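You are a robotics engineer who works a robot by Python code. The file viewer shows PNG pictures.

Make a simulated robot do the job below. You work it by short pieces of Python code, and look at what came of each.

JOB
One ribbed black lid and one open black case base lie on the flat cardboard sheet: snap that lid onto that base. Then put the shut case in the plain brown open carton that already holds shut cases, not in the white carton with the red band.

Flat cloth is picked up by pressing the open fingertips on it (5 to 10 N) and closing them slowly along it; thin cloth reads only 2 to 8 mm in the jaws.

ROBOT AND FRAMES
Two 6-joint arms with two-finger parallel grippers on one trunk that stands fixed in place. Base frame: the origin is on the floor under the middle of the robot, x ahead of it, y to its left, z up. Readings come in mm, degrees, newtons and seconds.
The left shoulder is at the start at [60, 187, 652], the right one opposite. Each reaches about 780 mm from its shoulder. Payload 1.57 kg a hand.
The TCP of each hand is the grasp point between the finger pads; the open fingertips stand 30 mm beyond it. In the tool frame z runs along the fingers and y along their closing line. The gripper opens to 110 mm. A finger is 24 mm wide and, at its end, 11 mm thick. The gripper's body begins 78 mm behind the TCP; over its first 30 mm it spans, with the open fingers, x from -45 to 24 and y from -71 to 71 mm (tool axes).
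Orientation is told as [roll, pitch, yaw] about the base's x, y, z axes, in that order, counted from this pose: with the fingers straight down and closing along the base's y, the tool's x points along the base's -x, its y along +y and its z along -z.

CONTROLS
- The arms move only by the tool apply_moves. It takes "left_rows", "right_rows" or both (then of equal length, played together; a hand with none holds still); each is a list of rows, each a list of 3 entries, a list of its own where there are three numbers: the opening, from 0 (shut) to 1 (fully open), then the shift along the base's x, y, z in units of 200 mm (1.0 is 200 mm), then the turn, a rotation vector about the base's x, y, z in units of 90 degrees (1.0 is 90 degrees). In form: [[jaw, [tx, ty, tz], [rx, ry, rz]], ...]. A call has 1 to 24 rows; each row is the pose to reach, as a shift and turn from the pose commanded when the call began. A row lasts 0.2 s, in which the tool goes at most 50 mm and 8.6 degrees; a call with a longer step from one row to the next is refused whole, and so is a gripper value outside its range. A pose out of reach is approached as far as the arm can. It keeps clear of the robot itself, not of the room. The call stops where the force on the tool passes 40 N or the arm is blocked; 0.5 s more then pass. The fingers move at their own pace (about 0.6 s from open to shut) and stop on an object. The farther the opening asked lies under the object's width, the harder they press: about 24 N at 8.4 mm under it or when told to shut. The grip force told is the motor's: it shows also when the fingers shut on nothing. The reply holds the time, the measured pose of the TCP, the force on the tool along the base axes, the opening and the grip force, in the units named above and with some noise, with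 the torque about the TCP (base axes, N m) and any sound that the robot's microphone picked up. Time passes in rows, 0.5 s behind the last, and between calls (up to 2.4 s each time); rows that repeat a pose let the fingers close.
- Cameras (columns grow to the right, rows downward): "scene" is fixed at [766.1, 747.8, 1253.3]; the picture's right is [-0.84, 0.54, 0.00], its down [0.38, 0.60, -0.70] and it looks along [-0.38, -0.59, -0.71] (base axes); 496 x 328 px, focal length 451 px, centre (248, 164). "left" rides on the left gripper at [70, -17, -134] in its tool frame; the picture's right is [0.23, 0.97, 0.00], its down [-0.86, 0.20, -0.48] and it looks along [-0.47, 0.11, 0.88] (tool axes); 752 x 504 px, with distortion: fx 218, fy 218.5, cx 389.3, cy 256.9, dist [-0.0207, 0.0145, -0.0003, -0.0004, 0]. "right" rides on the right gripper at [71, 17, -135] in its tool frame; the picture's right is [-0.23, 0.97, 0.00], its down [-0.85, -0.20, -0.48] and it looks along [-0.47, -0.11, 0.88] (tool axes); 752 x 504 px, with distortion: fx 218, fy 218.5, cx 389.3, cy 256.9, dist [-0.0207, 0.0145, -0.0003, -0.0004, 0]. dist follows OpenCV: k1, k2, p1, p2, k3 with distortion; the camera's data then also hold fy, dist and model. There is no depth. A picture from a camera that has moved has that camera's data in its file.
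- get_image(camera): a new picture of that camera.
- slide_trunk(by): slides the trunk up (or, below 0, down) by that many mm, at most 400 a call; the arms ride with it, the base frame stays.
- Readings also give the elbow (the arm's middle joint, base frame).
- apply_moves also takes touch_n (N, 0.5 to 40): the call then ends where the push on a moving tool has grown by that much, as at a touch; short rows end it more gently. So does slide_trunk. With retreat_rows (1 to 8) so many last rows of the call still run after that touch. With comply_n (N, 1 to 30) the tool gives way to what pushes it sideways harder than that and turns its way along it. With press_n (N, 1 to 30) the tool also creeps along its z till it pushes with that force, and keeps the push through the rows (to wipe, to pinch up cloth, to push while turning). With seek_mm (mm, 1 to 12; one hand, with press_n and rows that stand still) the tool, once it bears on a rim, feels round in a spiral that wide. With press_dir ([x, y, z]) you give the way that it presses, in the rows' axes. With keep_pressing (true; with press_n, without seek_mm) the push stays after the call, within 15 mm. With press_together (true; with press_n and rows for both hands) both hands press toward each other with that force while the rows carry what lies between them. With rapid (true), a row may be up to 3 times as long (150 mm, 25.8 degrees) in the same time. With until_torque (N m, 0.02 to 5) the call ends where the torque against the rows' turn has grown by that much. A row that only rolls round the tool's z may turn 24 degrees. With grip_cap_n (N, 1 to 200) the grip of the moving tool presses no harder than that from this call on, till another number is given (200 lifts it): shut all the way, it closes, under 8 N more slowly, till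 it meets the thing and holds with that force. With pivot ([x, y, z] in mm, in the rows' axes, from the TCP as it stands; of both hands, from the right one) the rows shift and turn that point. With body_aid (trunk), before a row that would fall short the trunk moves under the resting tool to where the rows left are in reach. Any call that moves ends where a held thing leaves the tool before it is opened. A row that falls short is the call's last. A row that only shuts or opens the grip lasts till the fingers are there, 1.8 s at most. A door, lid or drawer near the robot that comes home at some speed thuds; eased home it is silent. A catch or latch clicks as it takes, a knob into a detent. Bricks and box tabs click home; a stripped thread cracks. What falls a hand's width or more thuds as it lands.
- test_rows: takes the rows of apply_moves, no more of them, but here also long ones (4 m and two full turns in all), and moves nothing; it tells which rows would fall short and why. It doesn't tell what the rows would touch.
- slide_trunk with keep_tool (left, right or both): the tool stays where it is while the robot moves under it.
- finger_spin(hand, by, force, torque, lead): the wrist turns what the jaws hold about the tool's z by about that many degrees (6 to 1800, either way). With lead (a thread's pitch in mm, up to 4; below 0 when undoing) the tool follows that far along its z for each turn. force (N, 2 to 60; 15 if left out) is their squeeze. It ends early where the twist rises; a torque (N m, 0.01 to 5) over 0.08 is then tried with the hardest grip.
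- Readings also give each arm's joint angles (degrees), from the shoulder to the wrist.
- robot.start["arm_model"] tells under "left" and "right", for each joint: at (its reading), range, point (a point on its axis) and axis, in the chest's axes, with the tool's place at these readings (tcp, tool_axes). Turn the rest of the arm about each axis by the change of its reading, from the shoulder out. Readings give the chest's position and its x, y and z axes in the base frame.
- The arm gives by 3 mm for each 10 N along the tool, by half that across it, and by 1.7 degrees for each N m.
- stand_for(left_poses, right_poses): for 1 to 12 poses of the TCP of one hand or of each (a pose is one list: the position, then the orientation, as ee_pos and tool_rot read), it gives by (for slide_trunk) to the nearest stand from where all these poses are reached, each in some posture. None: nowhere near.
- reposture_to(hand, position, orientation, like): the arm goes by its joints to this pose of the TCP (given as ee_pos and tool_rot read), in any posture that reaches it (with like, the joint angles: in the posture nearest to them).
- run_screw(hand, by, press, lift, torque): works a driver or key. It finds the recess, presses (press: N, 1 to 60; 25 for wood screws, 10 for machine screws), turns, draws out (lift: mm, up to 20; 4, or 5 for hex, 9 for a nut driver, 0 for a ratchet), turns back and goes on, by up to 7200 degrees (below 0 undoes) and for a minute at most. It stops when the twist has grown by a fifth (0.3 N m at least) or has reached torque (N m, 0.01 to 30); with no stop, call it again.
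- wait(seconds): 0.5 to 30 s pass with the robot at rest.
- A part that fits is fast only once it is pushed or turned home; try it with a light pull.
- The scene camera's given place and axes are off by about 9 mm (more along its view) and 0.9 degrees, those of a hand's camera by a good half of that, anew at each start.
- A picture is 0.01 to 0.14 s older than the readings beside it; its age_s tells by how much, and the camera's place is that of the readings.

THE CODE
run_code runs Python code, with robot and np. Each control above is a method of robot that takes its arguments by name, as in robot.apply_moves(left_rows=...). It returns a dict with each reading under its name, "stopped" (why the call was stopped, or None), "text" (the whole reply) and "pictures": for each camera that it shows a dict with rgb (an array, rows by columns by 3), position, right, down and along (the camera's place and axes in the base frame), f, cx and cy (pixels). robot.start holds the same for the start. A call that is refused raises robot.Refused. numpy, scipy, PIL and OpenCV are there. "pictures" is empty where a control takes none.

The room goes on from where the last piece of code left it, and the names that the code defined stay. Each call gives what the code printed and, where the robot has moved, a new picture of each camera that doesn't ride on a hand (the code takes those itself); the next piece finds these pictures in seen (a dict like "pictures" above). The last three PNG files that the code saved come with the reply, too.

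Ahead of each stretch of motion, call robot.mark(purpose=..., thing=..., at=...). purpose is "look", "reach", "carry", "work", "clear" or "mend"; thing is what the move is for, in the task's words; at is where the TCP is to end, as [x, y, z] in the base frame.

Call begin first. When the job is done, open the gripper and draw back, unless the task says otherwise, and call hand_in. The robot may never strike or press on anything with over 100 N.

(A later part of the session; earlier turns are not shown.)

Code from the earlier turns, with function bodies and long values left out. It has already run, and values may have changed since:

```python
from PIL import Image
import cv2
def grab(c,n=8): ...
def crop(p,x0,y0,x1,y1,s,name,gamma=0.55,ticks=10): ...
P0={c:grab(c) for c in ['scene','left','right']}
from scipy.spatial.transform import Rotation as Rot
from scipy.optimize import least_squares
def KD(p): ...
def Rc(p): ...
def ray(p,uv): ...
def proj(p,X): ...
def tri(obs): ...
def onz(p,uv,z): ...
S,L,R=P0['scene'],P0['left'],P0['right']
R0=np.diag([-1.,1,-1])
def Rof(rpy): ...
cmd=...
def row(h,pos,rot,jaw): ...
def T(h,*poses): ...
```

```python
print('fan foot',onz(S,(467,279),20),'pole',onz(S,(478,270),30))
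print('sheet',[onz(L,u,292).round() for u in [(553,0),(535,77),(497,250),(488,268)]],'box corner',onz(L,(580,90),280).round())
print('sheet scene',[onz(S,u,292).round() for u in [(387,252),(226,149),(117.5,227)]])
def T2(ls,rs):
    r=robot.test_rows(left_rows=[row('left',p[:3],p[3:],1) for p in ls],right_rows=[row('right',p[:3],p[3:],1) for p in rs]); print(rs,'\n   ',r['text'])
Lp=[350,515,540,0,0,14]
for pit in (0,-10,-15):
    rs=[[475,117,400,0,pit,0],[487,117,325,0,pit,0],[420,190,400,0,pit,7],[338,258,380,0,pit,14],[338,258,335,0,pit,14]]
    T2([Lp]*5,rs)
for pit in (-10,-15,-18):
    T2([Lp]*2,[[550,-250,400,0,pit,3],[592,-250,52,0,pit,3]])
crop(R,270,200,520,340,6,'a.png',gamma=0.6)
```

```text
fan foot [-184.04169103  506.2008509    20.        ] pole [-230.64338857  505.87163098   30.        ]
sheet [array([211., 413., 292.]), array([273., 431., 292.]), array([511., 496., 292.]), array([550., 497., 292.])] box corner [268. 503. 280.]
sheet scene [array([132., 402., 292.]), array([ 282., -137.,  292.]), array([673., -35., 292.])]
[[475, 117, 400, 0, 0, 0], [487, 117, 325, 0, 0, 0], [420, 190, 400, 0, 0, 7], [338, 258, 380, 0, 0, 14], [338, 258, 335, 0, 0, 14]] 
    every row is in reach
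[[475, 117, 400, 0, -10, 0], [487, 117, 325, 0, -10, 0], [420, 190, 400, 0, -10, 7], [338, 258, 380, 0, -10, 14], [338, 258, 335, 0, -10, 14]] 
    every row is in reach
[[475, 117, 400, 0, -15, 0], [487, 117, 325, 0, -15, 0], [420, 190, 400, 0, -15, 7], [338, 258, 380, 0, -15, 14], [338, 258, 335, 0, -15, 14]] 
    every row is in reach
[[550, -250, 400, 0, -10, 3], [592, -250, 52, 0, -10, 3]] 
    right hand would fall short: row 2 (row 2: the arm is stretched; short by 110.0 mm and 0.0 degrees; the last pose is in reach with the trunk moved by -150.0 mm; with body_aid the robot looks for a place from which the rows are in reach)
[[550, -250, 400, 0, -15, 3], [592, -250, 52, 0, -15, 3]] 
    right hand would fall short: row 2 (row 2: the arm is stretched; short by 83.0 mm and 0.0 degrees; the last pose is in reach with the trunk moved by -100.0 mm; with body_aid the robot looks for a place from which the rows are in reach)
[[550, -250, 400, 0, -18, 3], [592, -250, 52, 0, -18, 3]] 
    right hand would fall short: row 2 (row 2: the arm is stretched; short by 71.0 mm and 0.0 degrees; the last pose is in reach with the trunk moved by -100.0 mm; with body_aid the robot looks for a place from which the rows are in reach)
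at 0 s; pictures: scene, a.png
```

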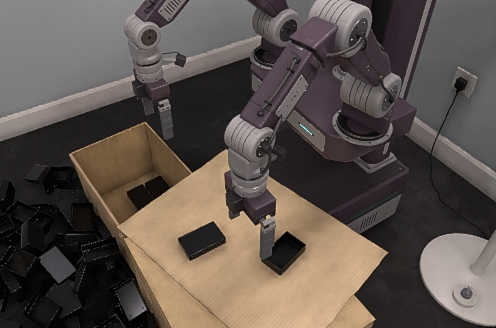

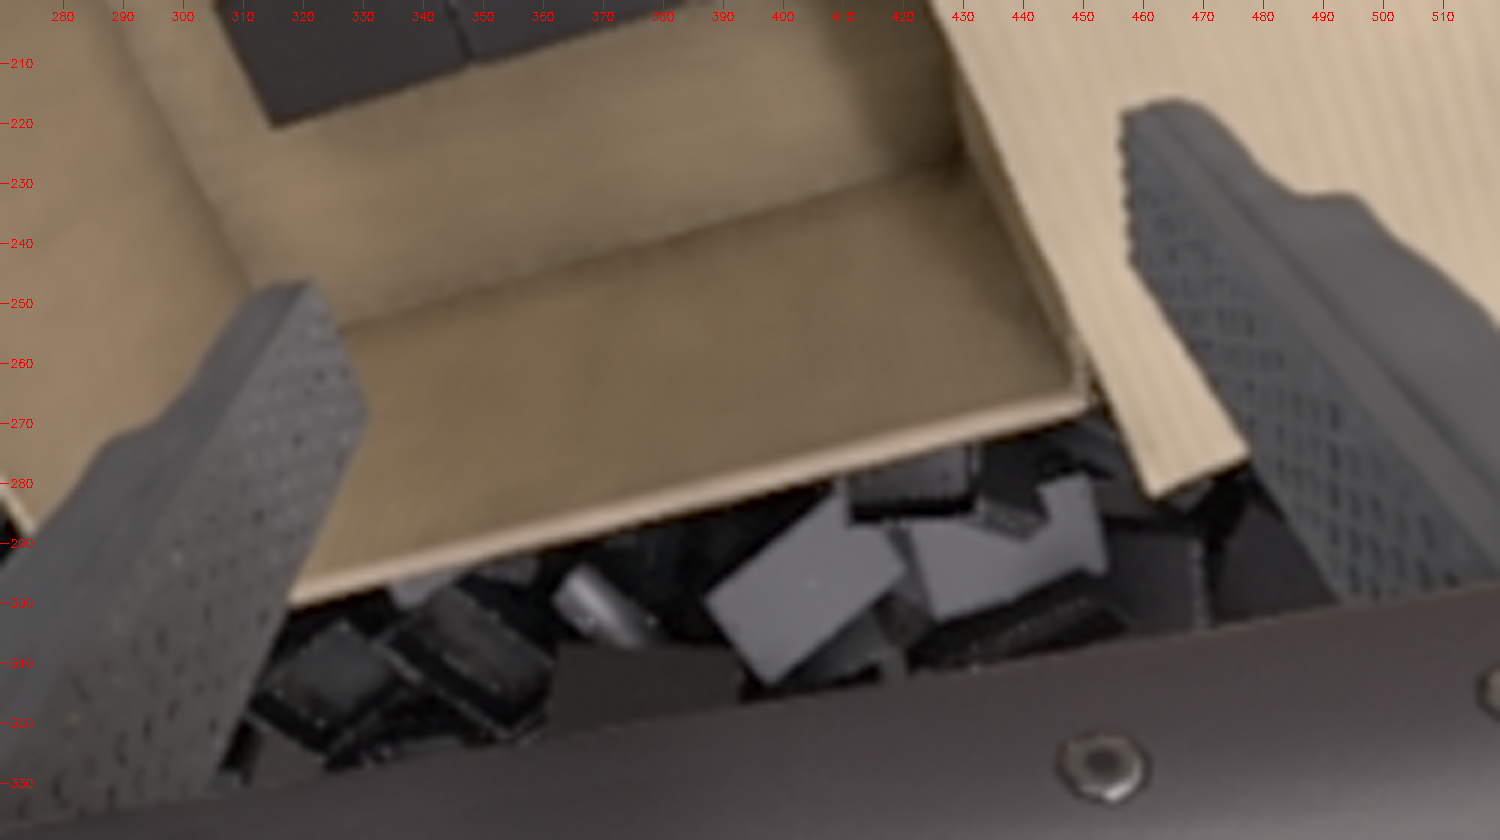

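```python
from scipy.spatial.transform import Slerp
def toolR(rpy): return Rof(rpy).as_matrix()@R0
st=robot.start
tp=np.array(st['right_ee_pos']);TR=toolR(st['right_tool_rot'])
print(proj(R,[tp+TR@np.array(v) for v in [(12,-55,30),(-12,-55,30),(12,55,30),(-12,55,30)]]).round(1))
jaw={'left':1.0,'right':1.0}
def ease(n): 
    t=np.arange(1,n+1)/n; return 0.5-0.5*np.cos(np.pi*t)
def bez(pts,t):
    pts=[np.array(p,float) for p in pts]
    while len(pts)>1: pts=[a*(1-t)+b*t for a,b in zip(pts[:-1],pts[1:])]
    return pts[0]
def path(h,pos,rpy,j,n,via=(),lin=False):
    r1=rpy if isinstance(rpy,Rot) else Rof(rpy)
    sl=Slerp([0,1],Rot.concatenate([cmd[h][1],r1]))
    ts=np.arange(1,n+1)/n if lin else ease(n)
    return [row(h,bez([cmd[h][0],*via,pos],t),sl(min(t,1)),jaw[h]+(j-jaw[h])*t) for t in ts]
def go(**kw):
    global last
    r=robot.apply_moves(**kw); last=r
    for h in ('left','right'):
        rows=kw.get(h+'_rows')
        if rows:
            jaw[h]=rows[-1][0]
            if r['stopped'] or 'press_n' in kw:
                cmd[h]=[np.array(r[h+'_ee_pos'],float),Rof(r[h+'_tool_rot'])]
            else:
                cmd[h]=[cmd[h][0]+200*np.array(rows[-1][1]),Rot.from_rotvec(np.array(rows[-1][2])*90,degrees=True)*cmd[h][1]]
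    print(r['text']); return r
views=[dict(h='right',p=R,pos=np.array(st['right_ee_pos']),rpy=st['right_tool_rot']),dict(h='left',p=L,pos=np.array(st['left_ee_pos']),rpy=st['left_tool_rot'])]
def snap(h,n=8):
    p=grab(h,n); views.append(dict(h=h,p=p,pos=np.array(last[h+'_ee_pos']),rpy=last[h+'_tool_rot'],gap=last[h+'_finger_gap'])); print('view',len(views)-1,h,p['position']); return p
tgt=[473,116,392]
robot.mark(purpose='reach',thing='ribbed black lid',at=tgt)
go(left_rows=path('left',[350,515,540],[0,0,14],1,11),right_rows=path('right',tgt,[0,-12,0],0.85,11,via=[[462,60,470]]))
R1=snap('right');L1=snap('left')
crop(R1,0,0,752,504,2,'a.png',gamma=0.7,ticks=50)
crop(L1,0,0,752,504,2,'b.png',gamma=0.7,ticks=50)
```

```text
[[320.  242.7]
 [330.3 267.1]
 [454.1 213.1]
 [456.7 240.8]]
time: 3.4
left_ee_pos: [350.5, 515.4, 539.5]
left_tool_rot: [-0.3, 0.0, 13.7]
left_wrist_force: [0.6, -0.4, -0.2]
left_ft_torque: [0.0, 0.0, -0.01]
left_finger_gap: 109.7
left_gripper_force: 0.1
left_joint angles: [48.5, 36.2, 0.0, 79.2, 0.3, 64.6, -34.8]
left_elbow: [188.2, 335.5, 864.5]
right_ee_pos: [472.3, 117.3, 393.4]
right_tool_rot: [0.1, -11.9, -0.2]
right_wrist_force: [0.1, -0.1, 0.5]
right_ft_torque: [-0.03, 0.01, 0.01]
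right_finger_gap: 95.2
right_gripper_force: 0.0
right_joint angles: [-40.0, 58.6, 0.0, 72.7, -11.9, 40.1, 48.8]
right_elbow: [258.7, -18.8, 773.2]
left joints allow a turn about the tool's z of: [130.0, -200.0]
right joints allow a turn about the tool's z of: [120.0, -220.0]
trunk travel left (down, up): [-180.0, 810.0]
chest position: [0.5, 0.6, 652.5]
chest axes: [[1.0, 0.0, -0.0012], [0.0, 1.0, -0.0018], [0.0012, 0.0018, 1.0]]
view 2 right [375.4 135.1 510.1]
view 3 left [286.1 483.6 673.9]
at 3 s; pictures: scene, a.png, b.png
```

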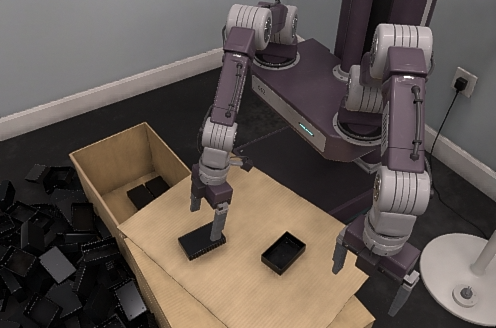

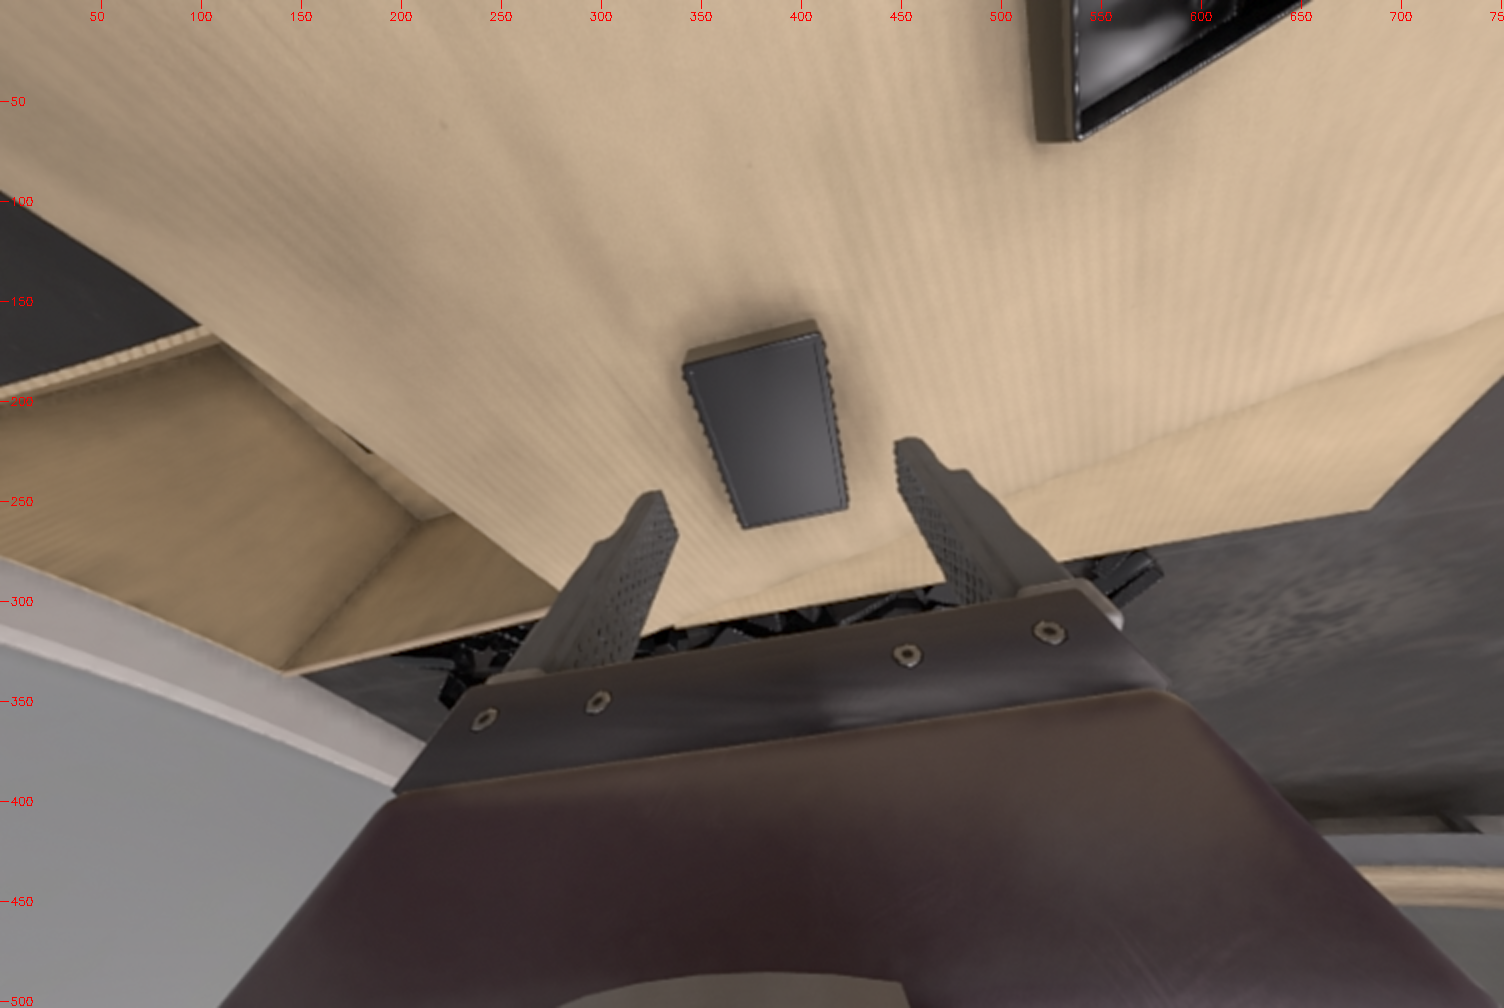

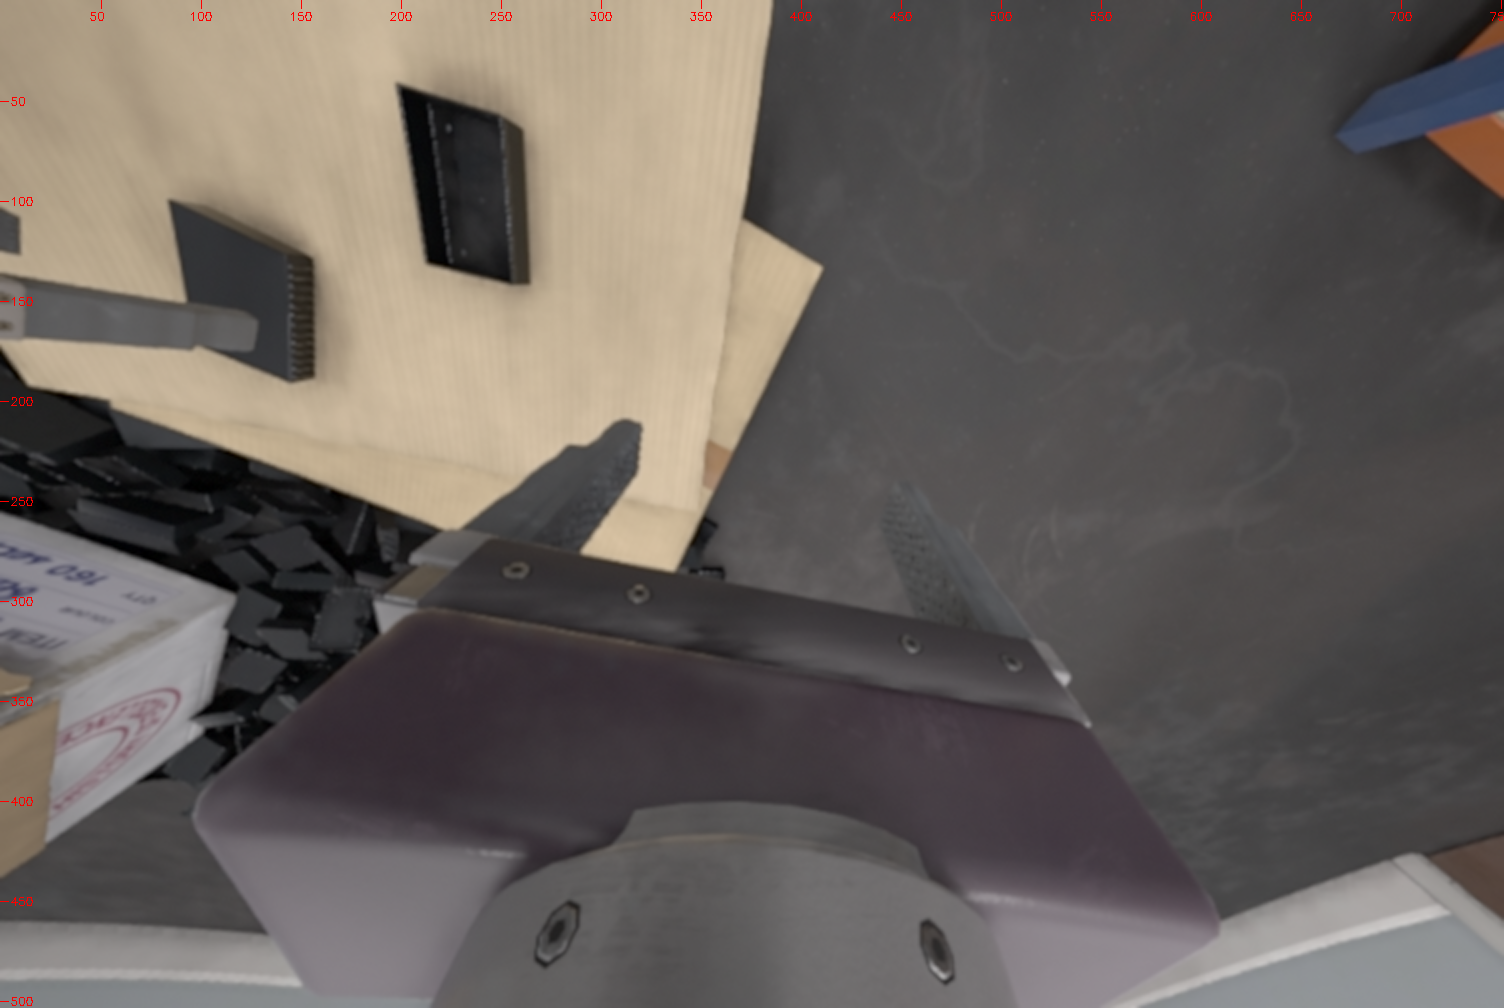

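```python
S1=grab('scene')
crop(R1,315,150,470,280,9,'a.png')
crop(L1,75,30,275,200,7,'b.png')
crop(R1,500,0,670,80,8,'c.png')
```

```text
at 3 s; pictures: a.png, b.png, c.png
```

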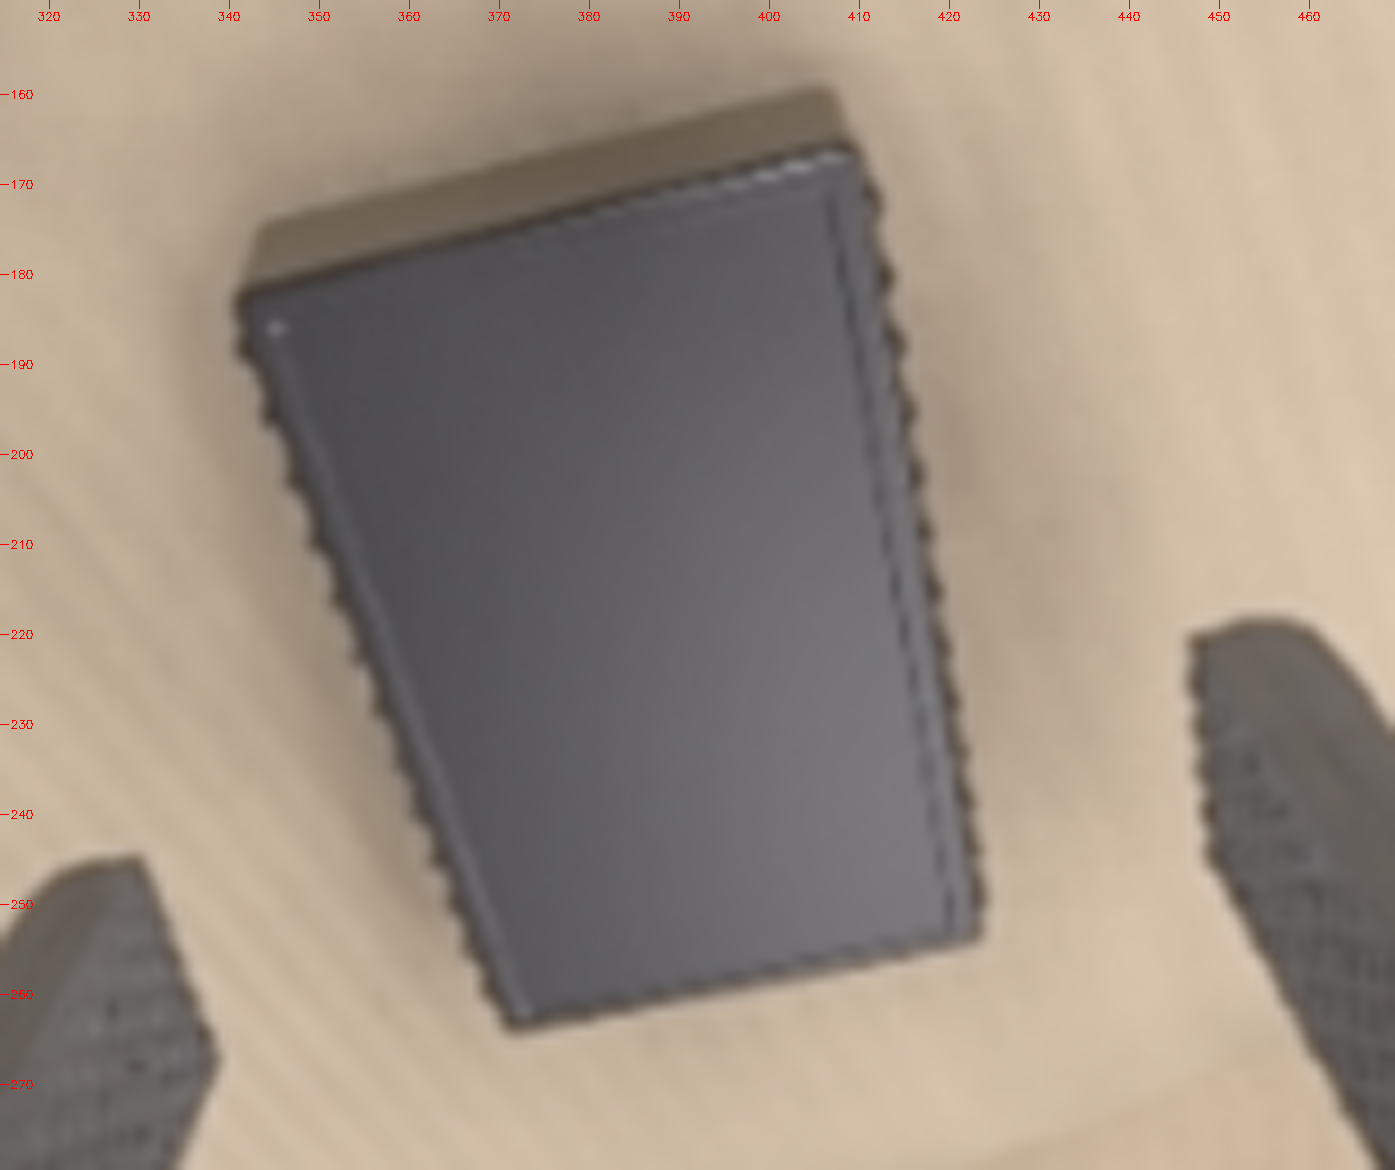

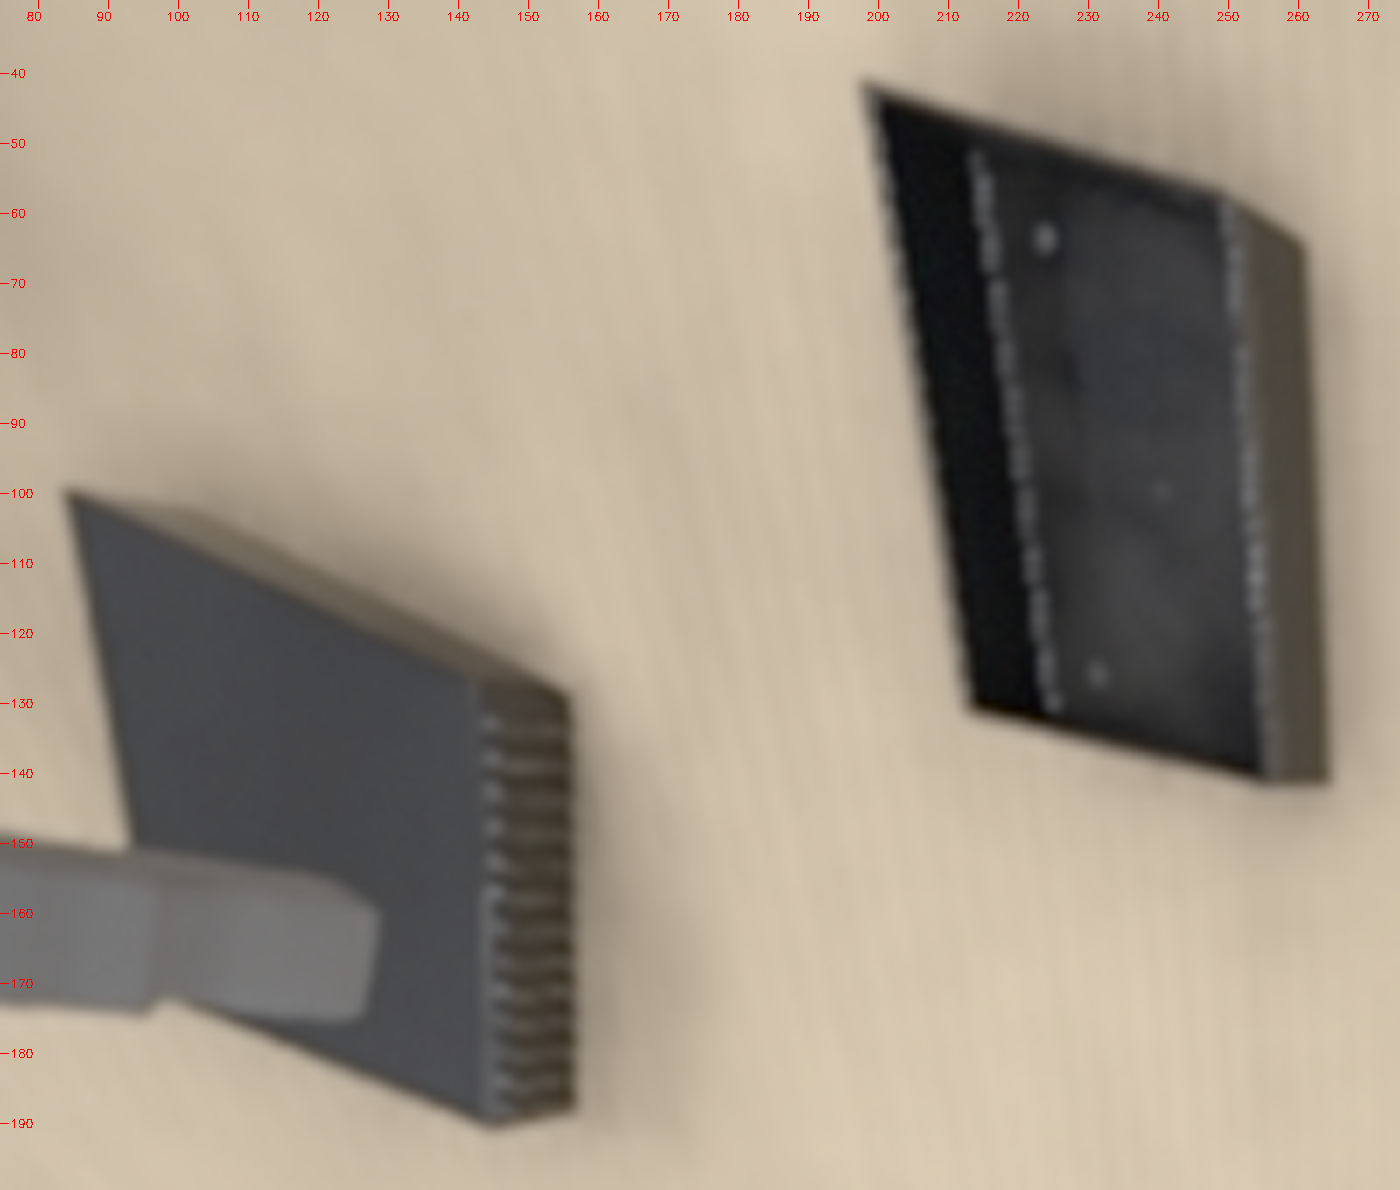

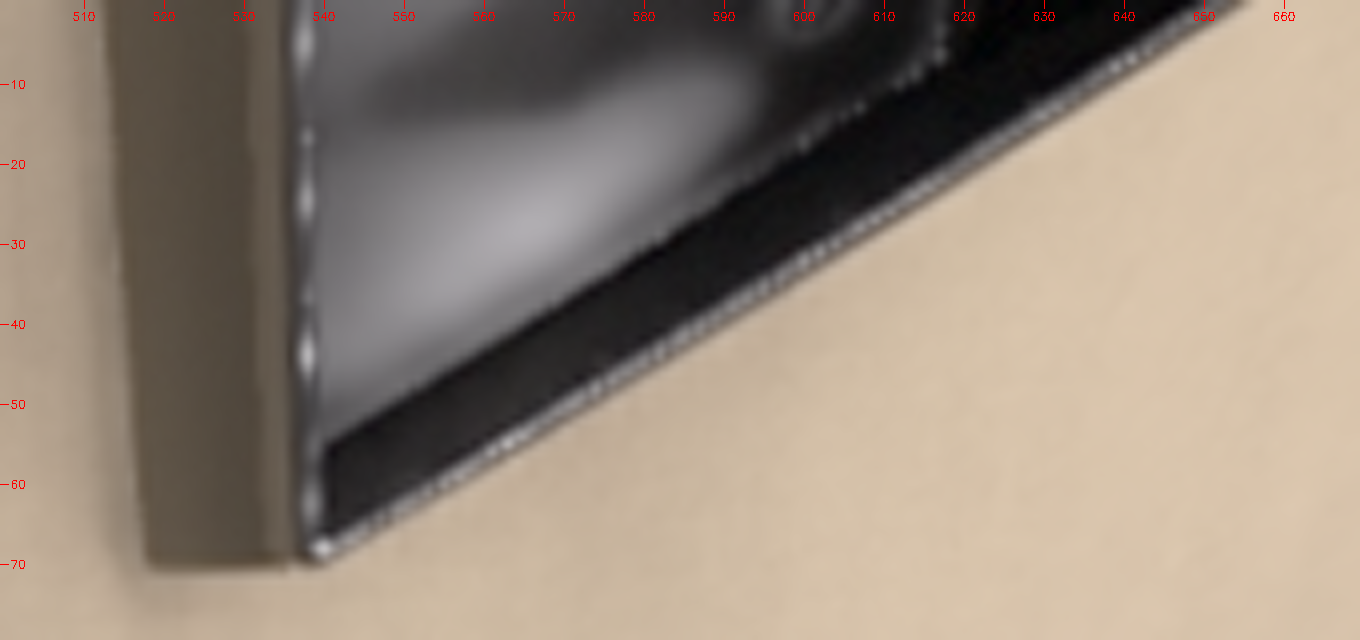

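```python
views.append(dict(h='scene',p=S)) # 4
def corr(p,e,e2=np.zeros(6)):
    M=Rc(p); q=dict(p); e=e+e2
    q['position']=np.array(p['position'])+M@e[:3]
    M2=M@Rot.from_rotvec(e[3:],degrees=True).as_matrix()
    q['right'],q['down'],q['along']=M2.T
    return q
def boxpt(b,s):
    x,y,yaw,Ln,W,H,z0=b; c,sn=np.cos(np.radians(yaw)),np.sin(np.radians(yaw))
    a,bb=s[0]*Ln/2,s[1]*W/2
    return np.array([x+c*a-sn*bb,y+sn*a+c*bb,z0+H*s[2]])
obs=[(1,'lid',(-1,-1,1),(256.8,153.2)),(1,'lid',(-1,1,1),(301.3,163.3)),(1,'lid',(1,-1,1),(259.5,219.5)),(1,'lid',(-1,1,0),(306,162.5)),
(0,'lid',(-1,-1,1),(554.3,142.3)),(0,'lid',(-1,1,1),(606.5,129.8)),(0,'lid',(1,-1,1),(546.0,215.2)),(0,'lid',(1,1,1),(589.5,206)),(0,'lid',(-1,-1,0),(545.3,142.7)),(0,'lid',(1,-1,0),(538,211.5)),
(4,'lid',(-1,-1,1),(212.7,220.7)),(4,'lid',(-1,1,1),(225.2,237.5)),(4,'lid',(1,-1,1),(177.6,238)),(4,'lid',(1,1,1),(189.5,255.8)),(4,'lid',(1,1,0),(189.8,260.3)),(4,'lid',(-1,1,0),(225.5,242)),
(2,'lid',(-1,-1,1),(340.5,182)),(2,'lid',(-1,1,1),(410,165)),(2,'lid',(1,-1,1),(371,264.7)),(2,'lid',(1,1,1),(423.8,253.9)),(2,'lid',(-1,-1,0),(343.3,174.4)),(2,'lid',(-1,1,0),(407,158.7)),
(3,'lid',(-1,-1,1),(83.3,99.2)),(3,'lid',(-1,1,1),(143.5,127)),(3,'lid',(1,1,1),(144.7,191.3)),(3,'lid',(1,1,0),(156.8,188.3)),(3,'lid',(-1,1,0),(156.2,128.3)),
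(1,'base',(-1,-1,1),(365.2,55.2)),(1,'base',(-1,1,1),(416.8,54.0)),(1,'base',(1,-1,1),(370.3,147.5)),(1,'base',(1,1,1),(414.3,146.9)),
(4,'base',(-1,-1,1),(286.5,230.8)),(4,'base',(-1,1,1),(305.7,244)),(4,'base',(1,1,1),(280.3,269.5)),(4,'base',(1,1,0),(280,275.3)),
(0,'base',(1,-1,1),(734,51.3)),(0,'base',(1,-1,0),(696,63.3)),
(2,'base',(1,-1,1),(538,71)),(2,'base',(1,-1,0),(517.7,70.7)),
(3,'base',(-1,-1,1),(197.4,40.6)),(3,'base',(-1,1,1),(251,57.3)),(3,'base',(-1,1,0),(261,64.3)),(3,'base',(1,-1,1),(212.7,131.5)),(3,'base',(1,1,1),(255.8,141.8)),(3,'base',(1,1,0),(264.6,141.6))]
fobs=[(0,(1,-1),(320.7,246.3)),(0,(-1,-1),(331,268)),(0,(1,1),(456.3,218)),(0,(-1,1),(457.7,243.7)),
(2,(1,-1),(330.2,244.5)),(2,(-1,-1),(339,267)),(2,(1,1),(446.4,220)),(2,(-1,1),(448.6,245))]
nv=5
def unpack(x):
    return dict(right=x[0:6],left=x[6:12],scene=x[12:18],lid=x[18:25],base=x[25:32],f=x[32:35],v=x[35:].reshape(-1,6))
def res(x,show=False):
    u=unpack(x); out=[]
    cs=[corr(v['p'],u[v['h']],u['v'][i]) for i,v in enumerate(views[:nv])]
    for i,o,s,uv in obs:
        d=proj(cs[i],boxpt(u[o],s))[0]-uv; out+=list(d/0.5)
        if show and np.abs(d).max()>0.7: print(i,o,s,d.round(1))
    for i,s,uv in fobs:
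        v=views[i]; X=v['pos']+toolR(v['rpy'])@np.array([s[0]*u['f'][0],s[1]*(v.get('gap',110)/2+u['f'][2]),u['f'][1]])
        d=proj(corr(v['p'],u[v['h']]),X)[0]-uv; out+=list(d/0.6)
        if show: print('f',i,s,d.round(1))
    for h,a,b in (('right',3,.35),('left',3,.35),('scene',7,.6)): out+=list(u[h][:3]/a)+list(u[h][3:]/b)
    out+=list((u['v']/np.array([.5,.5,.5,.08,.08,.08])).ravel())
    out+=[(u['lid'][6]-u['base'][6])/0.5,(u['f'][0]-12)/1,(u['f'][1]-30)/1,u['f'][2]/0.5]
    return np.array(out)
x0=np.r_[np.zeros(18),495,117,0,103,63,14,292,345,259,14,97,60,25,292,12,30,0,np.zeros(6*nv)]
sol=least_squares(res,x0,loss='soft_l1'); U=unpack(sol.x); res(sol.x,True)
sd=unpack(np.sqrt(np.diag(np.linalg.inv(sol.jac.T@sol.jac))))
np.set_printoptions(suppress=True,precision=2,linewidth=160)
for k in U: print(k,U[k],'+-',sd[k] if k!='v' else '')
```

```text
2 lid (1, -1, 1) [ 0.1 -0.8]
3 lid (-1, 1, 1) [-0.8  0. ]
2 base (1, -1, 1) [-0. -1.]
3 base (-1, 1, 1) [-1.  0.]
f 0 (1, -1) [0.6 1.2]
f 0 (-1, -1) [-0.2  2.2]
f 0 (1, 1) [-0.7  0.7]
f 0 (-1, 1) [0.2 0.9]
f 2 (1, -1) [-0.2 -1.4]
f 2 (-1, -1) [ 0.  -0.8]
f 2 (1, 1) [-0.1 -1.6]
f 2 (-1, 1) [ 0.6 -0.8]
right [-0.3  -3.44  0.93  0.05 -0.17 -0.25] +- [0.62 0.99 1.71 0.23 0.18 0.17]
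left [  1.94   4.31 -12.1    0.09   0.12  -0.05] +- [1.78 2.03 2.39 0.25 0.19 0.19]
scene [ 0.83 -1.83 -6.69  0.54  0.44  0.17] +- [6.29 6.56 5.34 0.34 0.31 0.27]
lid [492.65 113.86  -0.32 105.08  65.15  20.24 285.82] +- [1.3  0.72 0.23 0.51 0.39 0.57 1.94]
base [339.9  261.01  14.33  99.5   62.05  27.99 286.  ] +- [1.33 1.05 0.28 0.58 0.52 0.42 1.98]
f [11.24 30.1  -0.1 ] +- [0.43 0.97 0.44]
v [[ 0.1   0.13  0.18 -0.03 -0.02  0.03]
 [ 0.22 -0.14 -0.06  0.03  0.04  0.01]
 [-0.24 -0.18 -0.11  0.04  0.   -0.03]
 [-0.16  0.22 -0.02 -0.02 -0.03 -0.01]
 [ 0.   -0.01 -0.02  0.01  0.01  0.  ]] +-
at 3 s; pictures: none, as the robot has not moved
```

```python
for i in range(4):
    p=robot.get_image(camera='right')['pictures']['right']; print(p['position'],p['along'].tolist())
for i in (0,2):
    v=views[i]; TR=toolR(v['rpy']); print(TR.T@(v['p']['position']-v['pos']), (TR.T@Rc(v['p'])).T.round(4).tolist())
CT=Rot.from_matrix([toolR(views[i]['rpy']).T@Rc(views[i]['p']) for i in (0,2)]).mean().as_matrix(); CP=np.array([71,17.2,-134.6])
camtool=dict(R); camtool['position']=CP; camtool['right'],camtool['down'],camtool['along']=CT.T
def tool_from_cam(p):
    TR=Rc(p)@CT.T; return np.array(p['position'])-TR@CP, Rot.from_matrix(TR@R0).as_euler('xyz',degrees=True)
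print(tool_from_cam(R),tool_from_cam(R1))
def res(x,show=False):
    u=unpack(x); out=[]
    cs=[corr(v['p'],u[v['h']],u['v'][i]) for i,v in enumerate(views[:nv])]
    for i,o,s,uv in obs:
        d=proj(cs[i],boxpt(u[o],s))[0]-uv; out+=list(d/0.5)
        if show and np.abs(d).max()>0.7: print(i,o,s,d.round(1))
    for i,s,uv in fobs:
        v=views[i]; X=np.array([s[0]*u['f'][0],s[1]*(v.get('gap',110)/2+u['f'][2]),u['f'][1]])
        d=proj(corr(camtool,u['right']),X)[0]-uv; out+=list(d/0.6)
        if show: print('f',i,s,d.round(1))
    for h,a,b in (('right',3,.35),('left',3,.35),('scene',7,.6)): out+=list(u[h][:3]/a/np.array([1,1,2]))+list(u[h][3:]/b)
    out+=list((u['v']/np.array([.7,.7,.7,.1,.1,.1])).ravel())
    out+=[(u['lid'][6]-u['base'][6])/0.5,(u['f'][0]-12)/1,(u['f'][1]-30)/1,u['f'][2]/0.5]
    return np.array(out)
sol=least_squares(res,x0,loss='soft_l1'); U=unpack(sol.x); res(sol.x,True)
sd=unpack(np.sqrt(np.diag(np.linalg.inv(sol.jac.T@sol.jac))))
for k in U: print(k,U[k],'+-',sd[k] if k!='v' else '')
# right finger tip as the left camera sees it
tp,rp=tool_from_cam(R1)
print(proj(corr(L1,U['left']),[tp+toolR(rp)@np.array(v) for v in [(12,47.5,30),(-12,47.5,30),(12,58,30),(-12,58,30)]]))
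```

```text
[375.4 135.1 510.1] [0.6357, -0.1114, -0.7639]
[375.4 135.1 510.1] [0.6357, -0.1114, -0.7639]
[375.4 135.1 510.1] [0.6357, -0.1114, -0.7639]
[375.4 135.1 510.1] [0.6357, -0.1114, -0.7639]
[  72.63   17.6  -133.37] [[-0.2274, 0.9738, -0.0015], [-0.8553, -0.2004, -0.4778], [-0.4656, -0.1074, 0.8785]]
[  70.81   17.7  -134.16] [[-0.2262, 0.9741, 0.0031], [-0.856, -0.1972, -0.4779], [-0.4649, -0.1108, 0.8784]]
(array([ 458.12, -155.74,  512.07]), array([ 0.13,  0.07, -0.04])) (array([472.52, 117.54, 393.  ]), array([ -0.04, -11.87,  -0.16]))
2 lid (1, -1, 1) [ 0.1 -0.8]
3 lid (-1, 1, 1) [-0.9  0. ]
2 base (1, -1, 1) [ 0. -1.]
3 base (-1, 1, 1) [-0.8  0. ]
f 0 (1, -1) [ 0.9 -0. ]
f 0 (-1, -1) [-0.2  0.6]
f 0 (1, 1) [-0.5 -0.1]
f 0 (-1, 1) [ 0.3 -0.4]
f 2 (1, -1) [-0.2 -0. ]
f 2 (-1, -1) [-0.1 -0. ]
f 2 (1, 1) [-0.2 -0.1]
f 2 (-1, 1) [0.4 0.1]
right [-0.13 -4.35  0.85  0.07 -0.14 -0.35] +- [0.7  0.92 1.89 0.24 0.2  0.15]
left [  2.15   3.14 -12.6    0.08   0.18  -0.05] +- [2.07 2.07 2.62 0.25 0.21 0.2 ]
scene [ 0.85 -1.57 -7.51  0.56  0.48  0.11] +- [6.33 6.52 6.03 0.34 0.32 0.27]
lid [491.57 114.16  -0.24 105.05  65.11  20.24 285.41] +- [1.41 0.91 0.23 0.55 0.41 0.57 2.2 ]
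base [338.66 261.15  14.34  99.53  62.12  27.99 285.58] +- [1.41 1.28 0.29 0.62 0.55 0.43 2.24]
f [11.01 29.96 -0.07] +- [0.23 0.98 0.46]
v [[ 0.18  0.25  0.34 -0.05 -0.04  0.04]
 [ 0.21 -0.17 -0.02  0.03  0.04  0.  ]
 [-0.41 -0.27 -0.27  0.05  0.01 -0.04]
 [-0.1   0.31 -0.05 -0.02 -0.02 -0.01]
 [ 0.01 -0.02 -0.02  0.01  0.01  0.  ]] +- 
[[116.1  153.6 ]
 [113.63 170.75]
 [125.95 157.86]
 [123.27 174.73]]
at 3 s; pictures: none, as the robot has not moved
```

```python
tp,rp=tool_from_cam(R1); cmd['right']=[tp,Rof(rp)]
tgt=[487,114.3,322.8]
robot.mark(purpose='reach',thing='ribbed black lid',at=tgt)
go(right_rows=path('right',tgt,[0,-12,-0.25],0.73,6))
R2=snap('right');L2=snap('left'); print(tool_from_cam(R2))
def drawbox(im,p,b,x0,y0,s,col=(0,255,0),pt=None):
    pt=pt or (lambda sg: boxpt(b,sg))
    cs=[(-1,-1),(-1,1),(1,1),(1,-1)]
    for i in range(4):
        a,c=cs[i],cs[(i+1)%4]
        for A,B in (((*a,0),(*c,0)),((*a,1),(*c,1)),((*a,0),(*a,1))):
            uv=proj(p,np.linspace(pt(A),pt(B),8)); uv=((uv-[x0,y0]+0.5)*s).round().astype(np.int32)
            cv2.polylines(im,[uv],False,col,1)
    return im
im=crop(R2,290,150,500,330,6,None); Image.fromarray(drawbox(im,corr(R2,U['right']),U['lid'],290,150,6)).save('a.png')
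crop(L2,50,70,200,210,7,'b.png')
```

```text
time: 4.9
left_ee_pos: [350.5, 515.1, 539.5]
left_tool_rot: [-0.3, 0.0, 13.7]
left_wrist_force: [0.8, 0.0, 0.2]
left_ft_torque: [0.01, -0.01, 0.02]
left_finger_gap: 109.7
left_gripper_force: 0.1
left_joint angles: [48.5, 36.2, 0.0, 79.3, 0.3, 64.6, -34.8]
left_elbow: [188.2, 335.5, 864.5]
right_ee_pos: [486.0, 112.4, 322.2]
right_tool_rot: [-0.3, -12.0, -0.2]
right_wrist_force: [0.8, -0.2, -0.1]
right_ft_torque: [0.03, -0.01, -0.02]
right_finger_gap: 81.2
right_gripper_force: 0.0
right_joint angles: [-38.7, 70.1, 0.0, 65.4, -13.3, 35.8, 49.1]
right_elbow: [278.6, -12.4, 720.0]
right joints allow a turn about the tool's z of: [120.0, -220.0]
trunk travel left (down, up): [-180.0, 810.0]
chest position: [0.6, 0.6, 652.6]
chest axes: [[1.0, 0.0, -0.0013], [0.0, 1.0, -0.0019], [0.0013, 0.0019, 1.0]]
view 5 right [388.  130.5 440.6]
view 6 left [286.1 483.3 673.9]
(array([485.8 , 112.16, 324.18]), array([ -0.27, -12.23,  -0.3 ]))
at 5 s; pictures: scene, a.png, b.png
```

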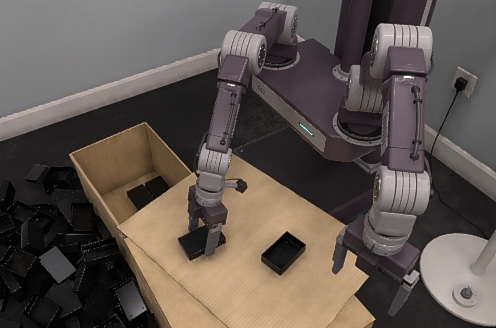

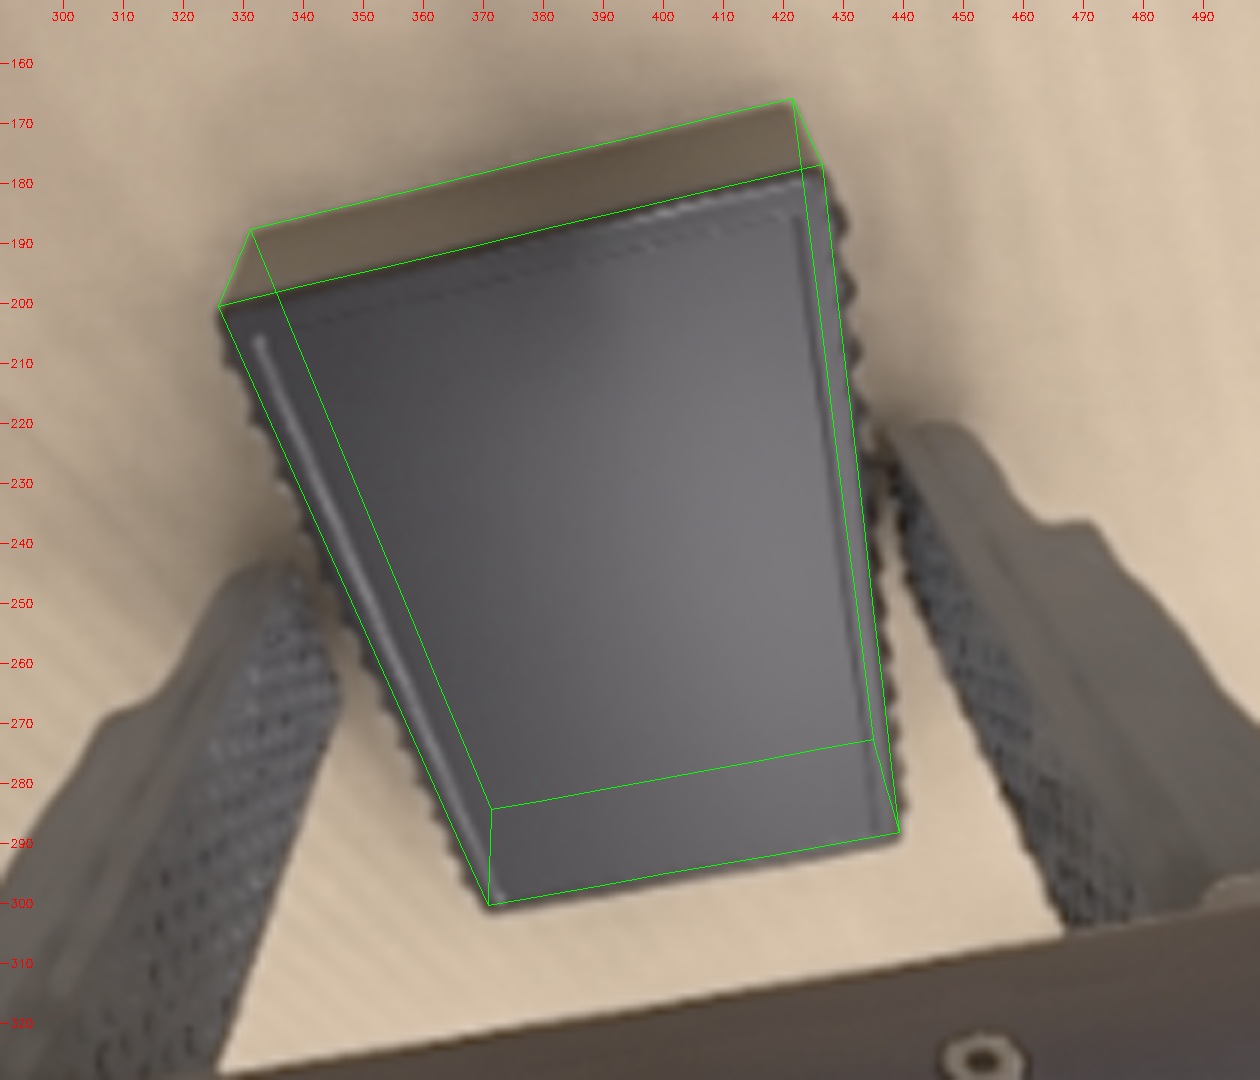

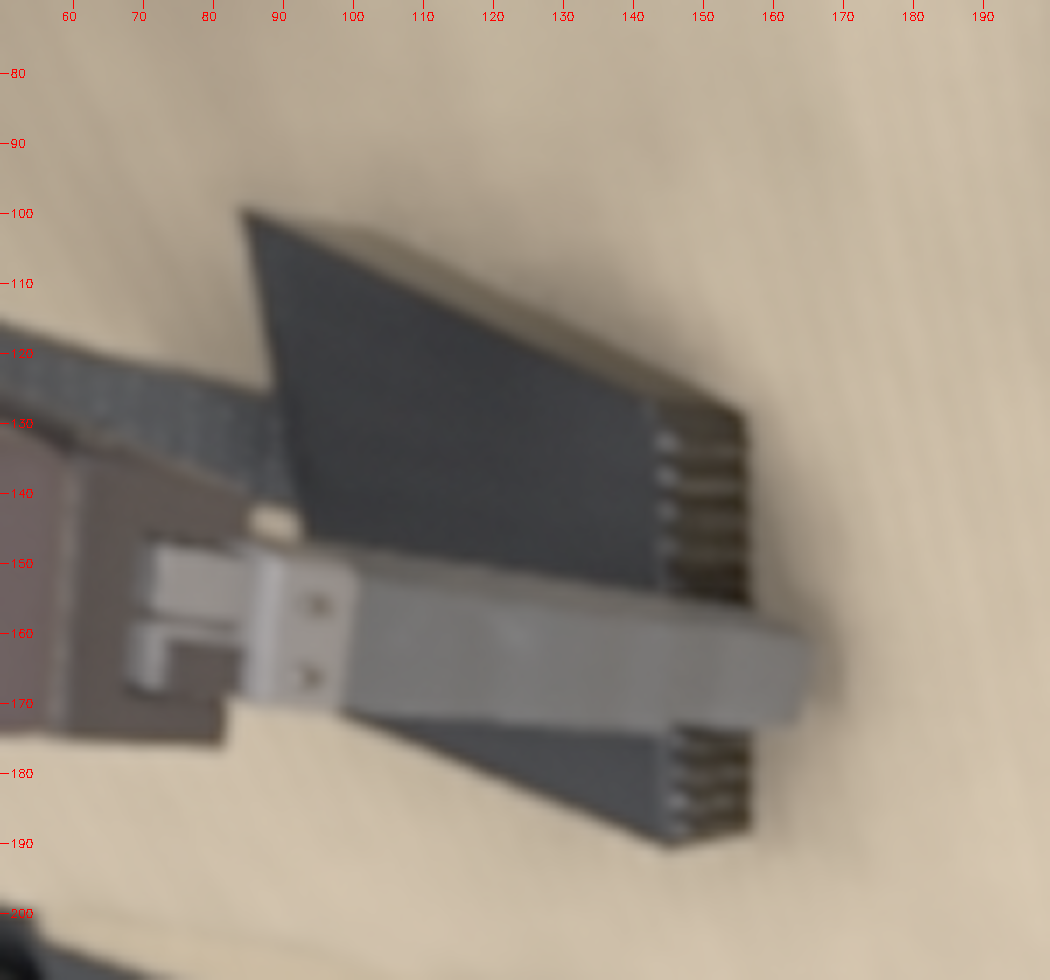

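```python
tgt=cmd['right'][0]+[0.8,1.6,-0.3]
robot.mark(purpose='reach',thing='ribbed black lid',at=[487,114,323])
go(right_rows=path('right',tgt,cmd['right'][1],0.45,4,lin=True))
R3=snap('right'); print(tool_from_cam(R3))
im=crop(R3,290,150,500,330,6,None); Image.fromarray(drawbox(im,corr(R3,U['right']),U['lid'],290,150,6)).save('a.png')
```

```text
time: 6.6
left_ee_pos: [350.4, 515.1, 539.5]
left_tool_rot: [-0.3, 0.0, 13.7]
left_wrist_force: [-0.5, 1.0, 0.9]
left_ft_torque: [0.0, 0.04, -0.01]
left_finger_gap: 109.7
left_gripper_force: 0.2
left_joint angles: [48.5, 36.2, 0.0, 79.3, 0.3, 64.6, -34.8]
left_elbow: [188.2, 335.5, 864.5]
right_ee_pos: [488.1, 114.1, 323.2]
right_tool_rot: [0.1, -12.3, -0.3]
right_wrist_force: [-0.4, -0.3, 2.6]
right_ft_torque: [0.04, -0.08, 0.04]
right_finger_gap: 69.2
right_gripper_force: 24.1
right_joint angles: [-38.6, 70.5, 0.0, 64.9, -13.1, 35.6, 49.0]
right_elbow: [278.6, -11.9, 716.3]
right joints allow a turn about the tool's z of: [120.0, -220.0]
trunk travel left (down, up): [-180.0, 810.0]
chest position: [0.4, 0.6, 652.6]
chest axes: [[1.0, 0.0, -0.0011], [0.0, 1.0, -0.0018], [0.0011, 0.0018, 1.0]]
view 7 right [389.5 133.2 440.2]
(array([487.39, 115.68, 323.73]), array([  0.06, -12.26,  -0.27]))
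at 7 s; pictures: scene, a.png
```

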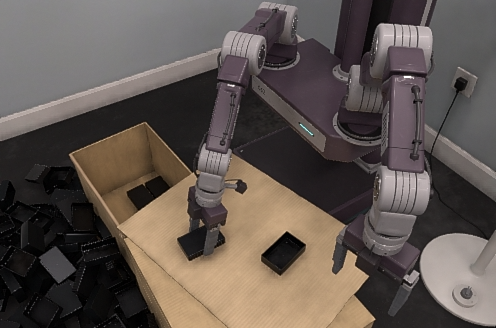

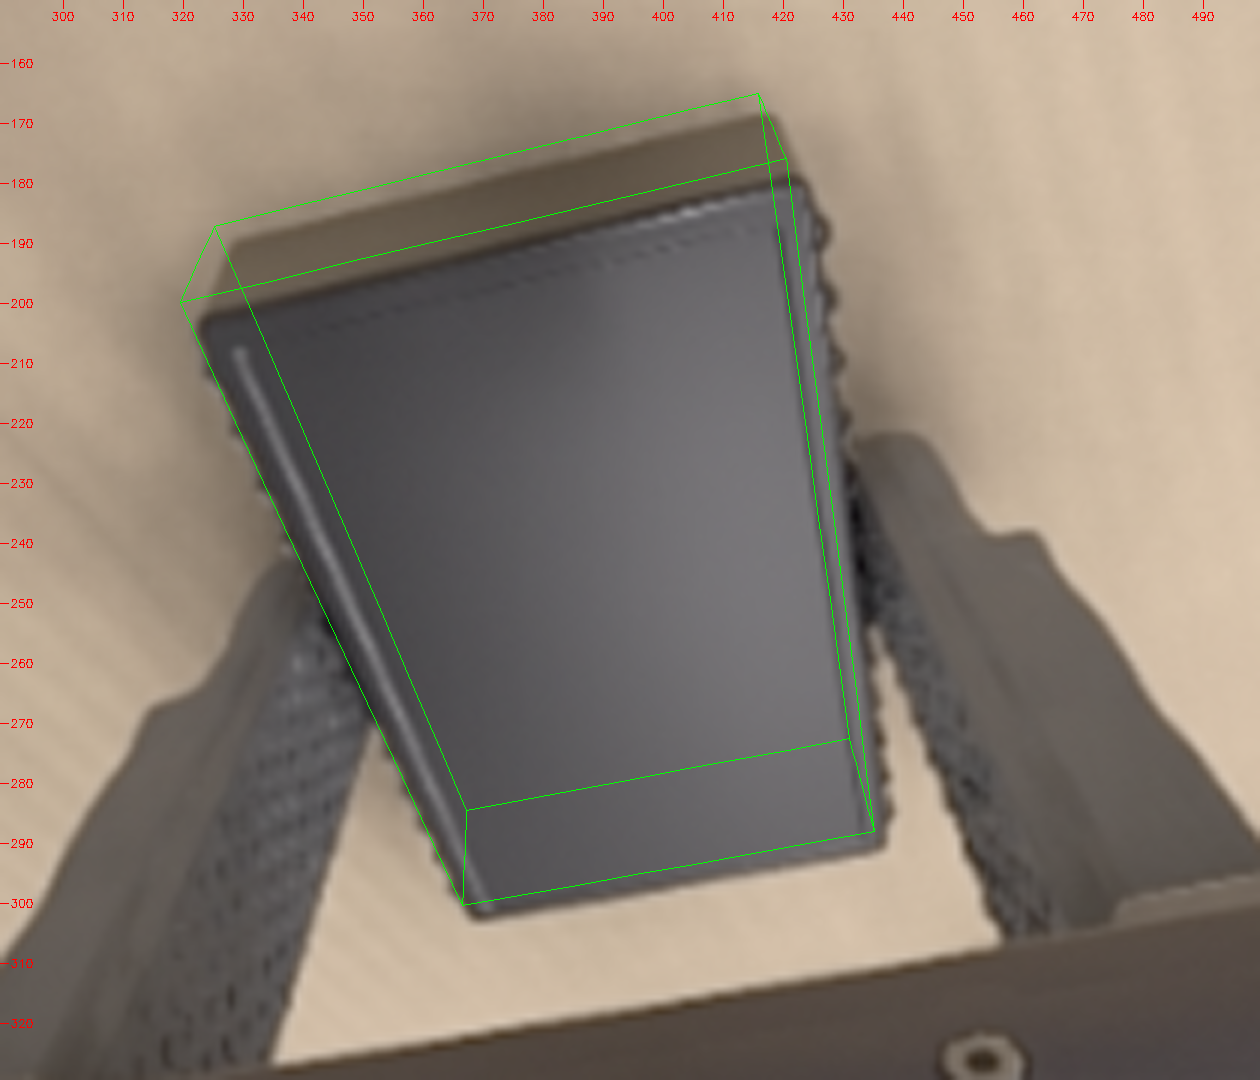

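```python
yaw=14.3; ax=np.array([np.cos(np.radians(yaw)),np.sin(np.radians(yaw)),0]); ay=np.array([-ax[1],ax[0],0])
tgt=np.array([338.7,261.1,378])+ax*(-5+8)-ay*12
robot.mark(purpose='carry',thing='ribbed black lid',at=tgt.tolist())
p0=cmd['right'][0]
go(right_rows=path('right',tgt,[0,-12.1,yaw],0.45,12,via=[p0+[-5,0,75],tgt+[45,-45,30]]))
R4=snap('right',12);L4=snap('left',12); print(tool_from_cam(R4))
crop(R4,290,110,500,330,6,'a.png')
crop(L4,110,0,300,170,7,'b.png')
```

```text
time: 9.5
left_ee_pos: [350.4, 515.1, 539.6]
left_tool_rot: [-0.3, 0.0, 13.7]
left_wrist_force: [-0.3, -0.1, 0.2]
left_ft_torque: [0.01, 0.01, -0.01]
left_finger_gap: 109.7
left_gripper_force: 0.0
left_joint angles: [48.4, 36.2, 0.0, 79.3, 0.2, 64.6, -34.7]
left_elbow: [188.2, 335.5, 864.5]
right_ee_pos: [343.3, 248.1, 378.4]
right_tool_rot: [-0.1, -12.3, 14.6]
right_wrist_force: [-0.8, -0.5, 0.1]
right_ft_torque: [-0.03, 0.02, 0.01]
right_finger_gap: 69.2
right_gripper_force: 24.2
right_joint angles: [-61.0, 62.6, 0.0, 67.8, -13.2, 41.8, 55.6]
right_elbow: [187.7, 47.6, 752.8]
right joints allow a turn about the tool's z of: [110.0, -230.0]
trunk travel left (down, up): [-180.0, 810.0]
chest position: [0.2, 0.9, 652.6]
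chest axes: [[1.0, 0.0, -0.0008], [0.0, 1.0, -0.0022], [0.0008, 0.0022, 1.0]]
view 8 right [243.6 241.1 495.6]
view 9 left [286.  483.3 674. ]
(array([342.7 , 249.22, 379.12]), array([ -0.06, -12.24,  14.72]))
at 9 s; pictures: scene, a.png, b.png
```

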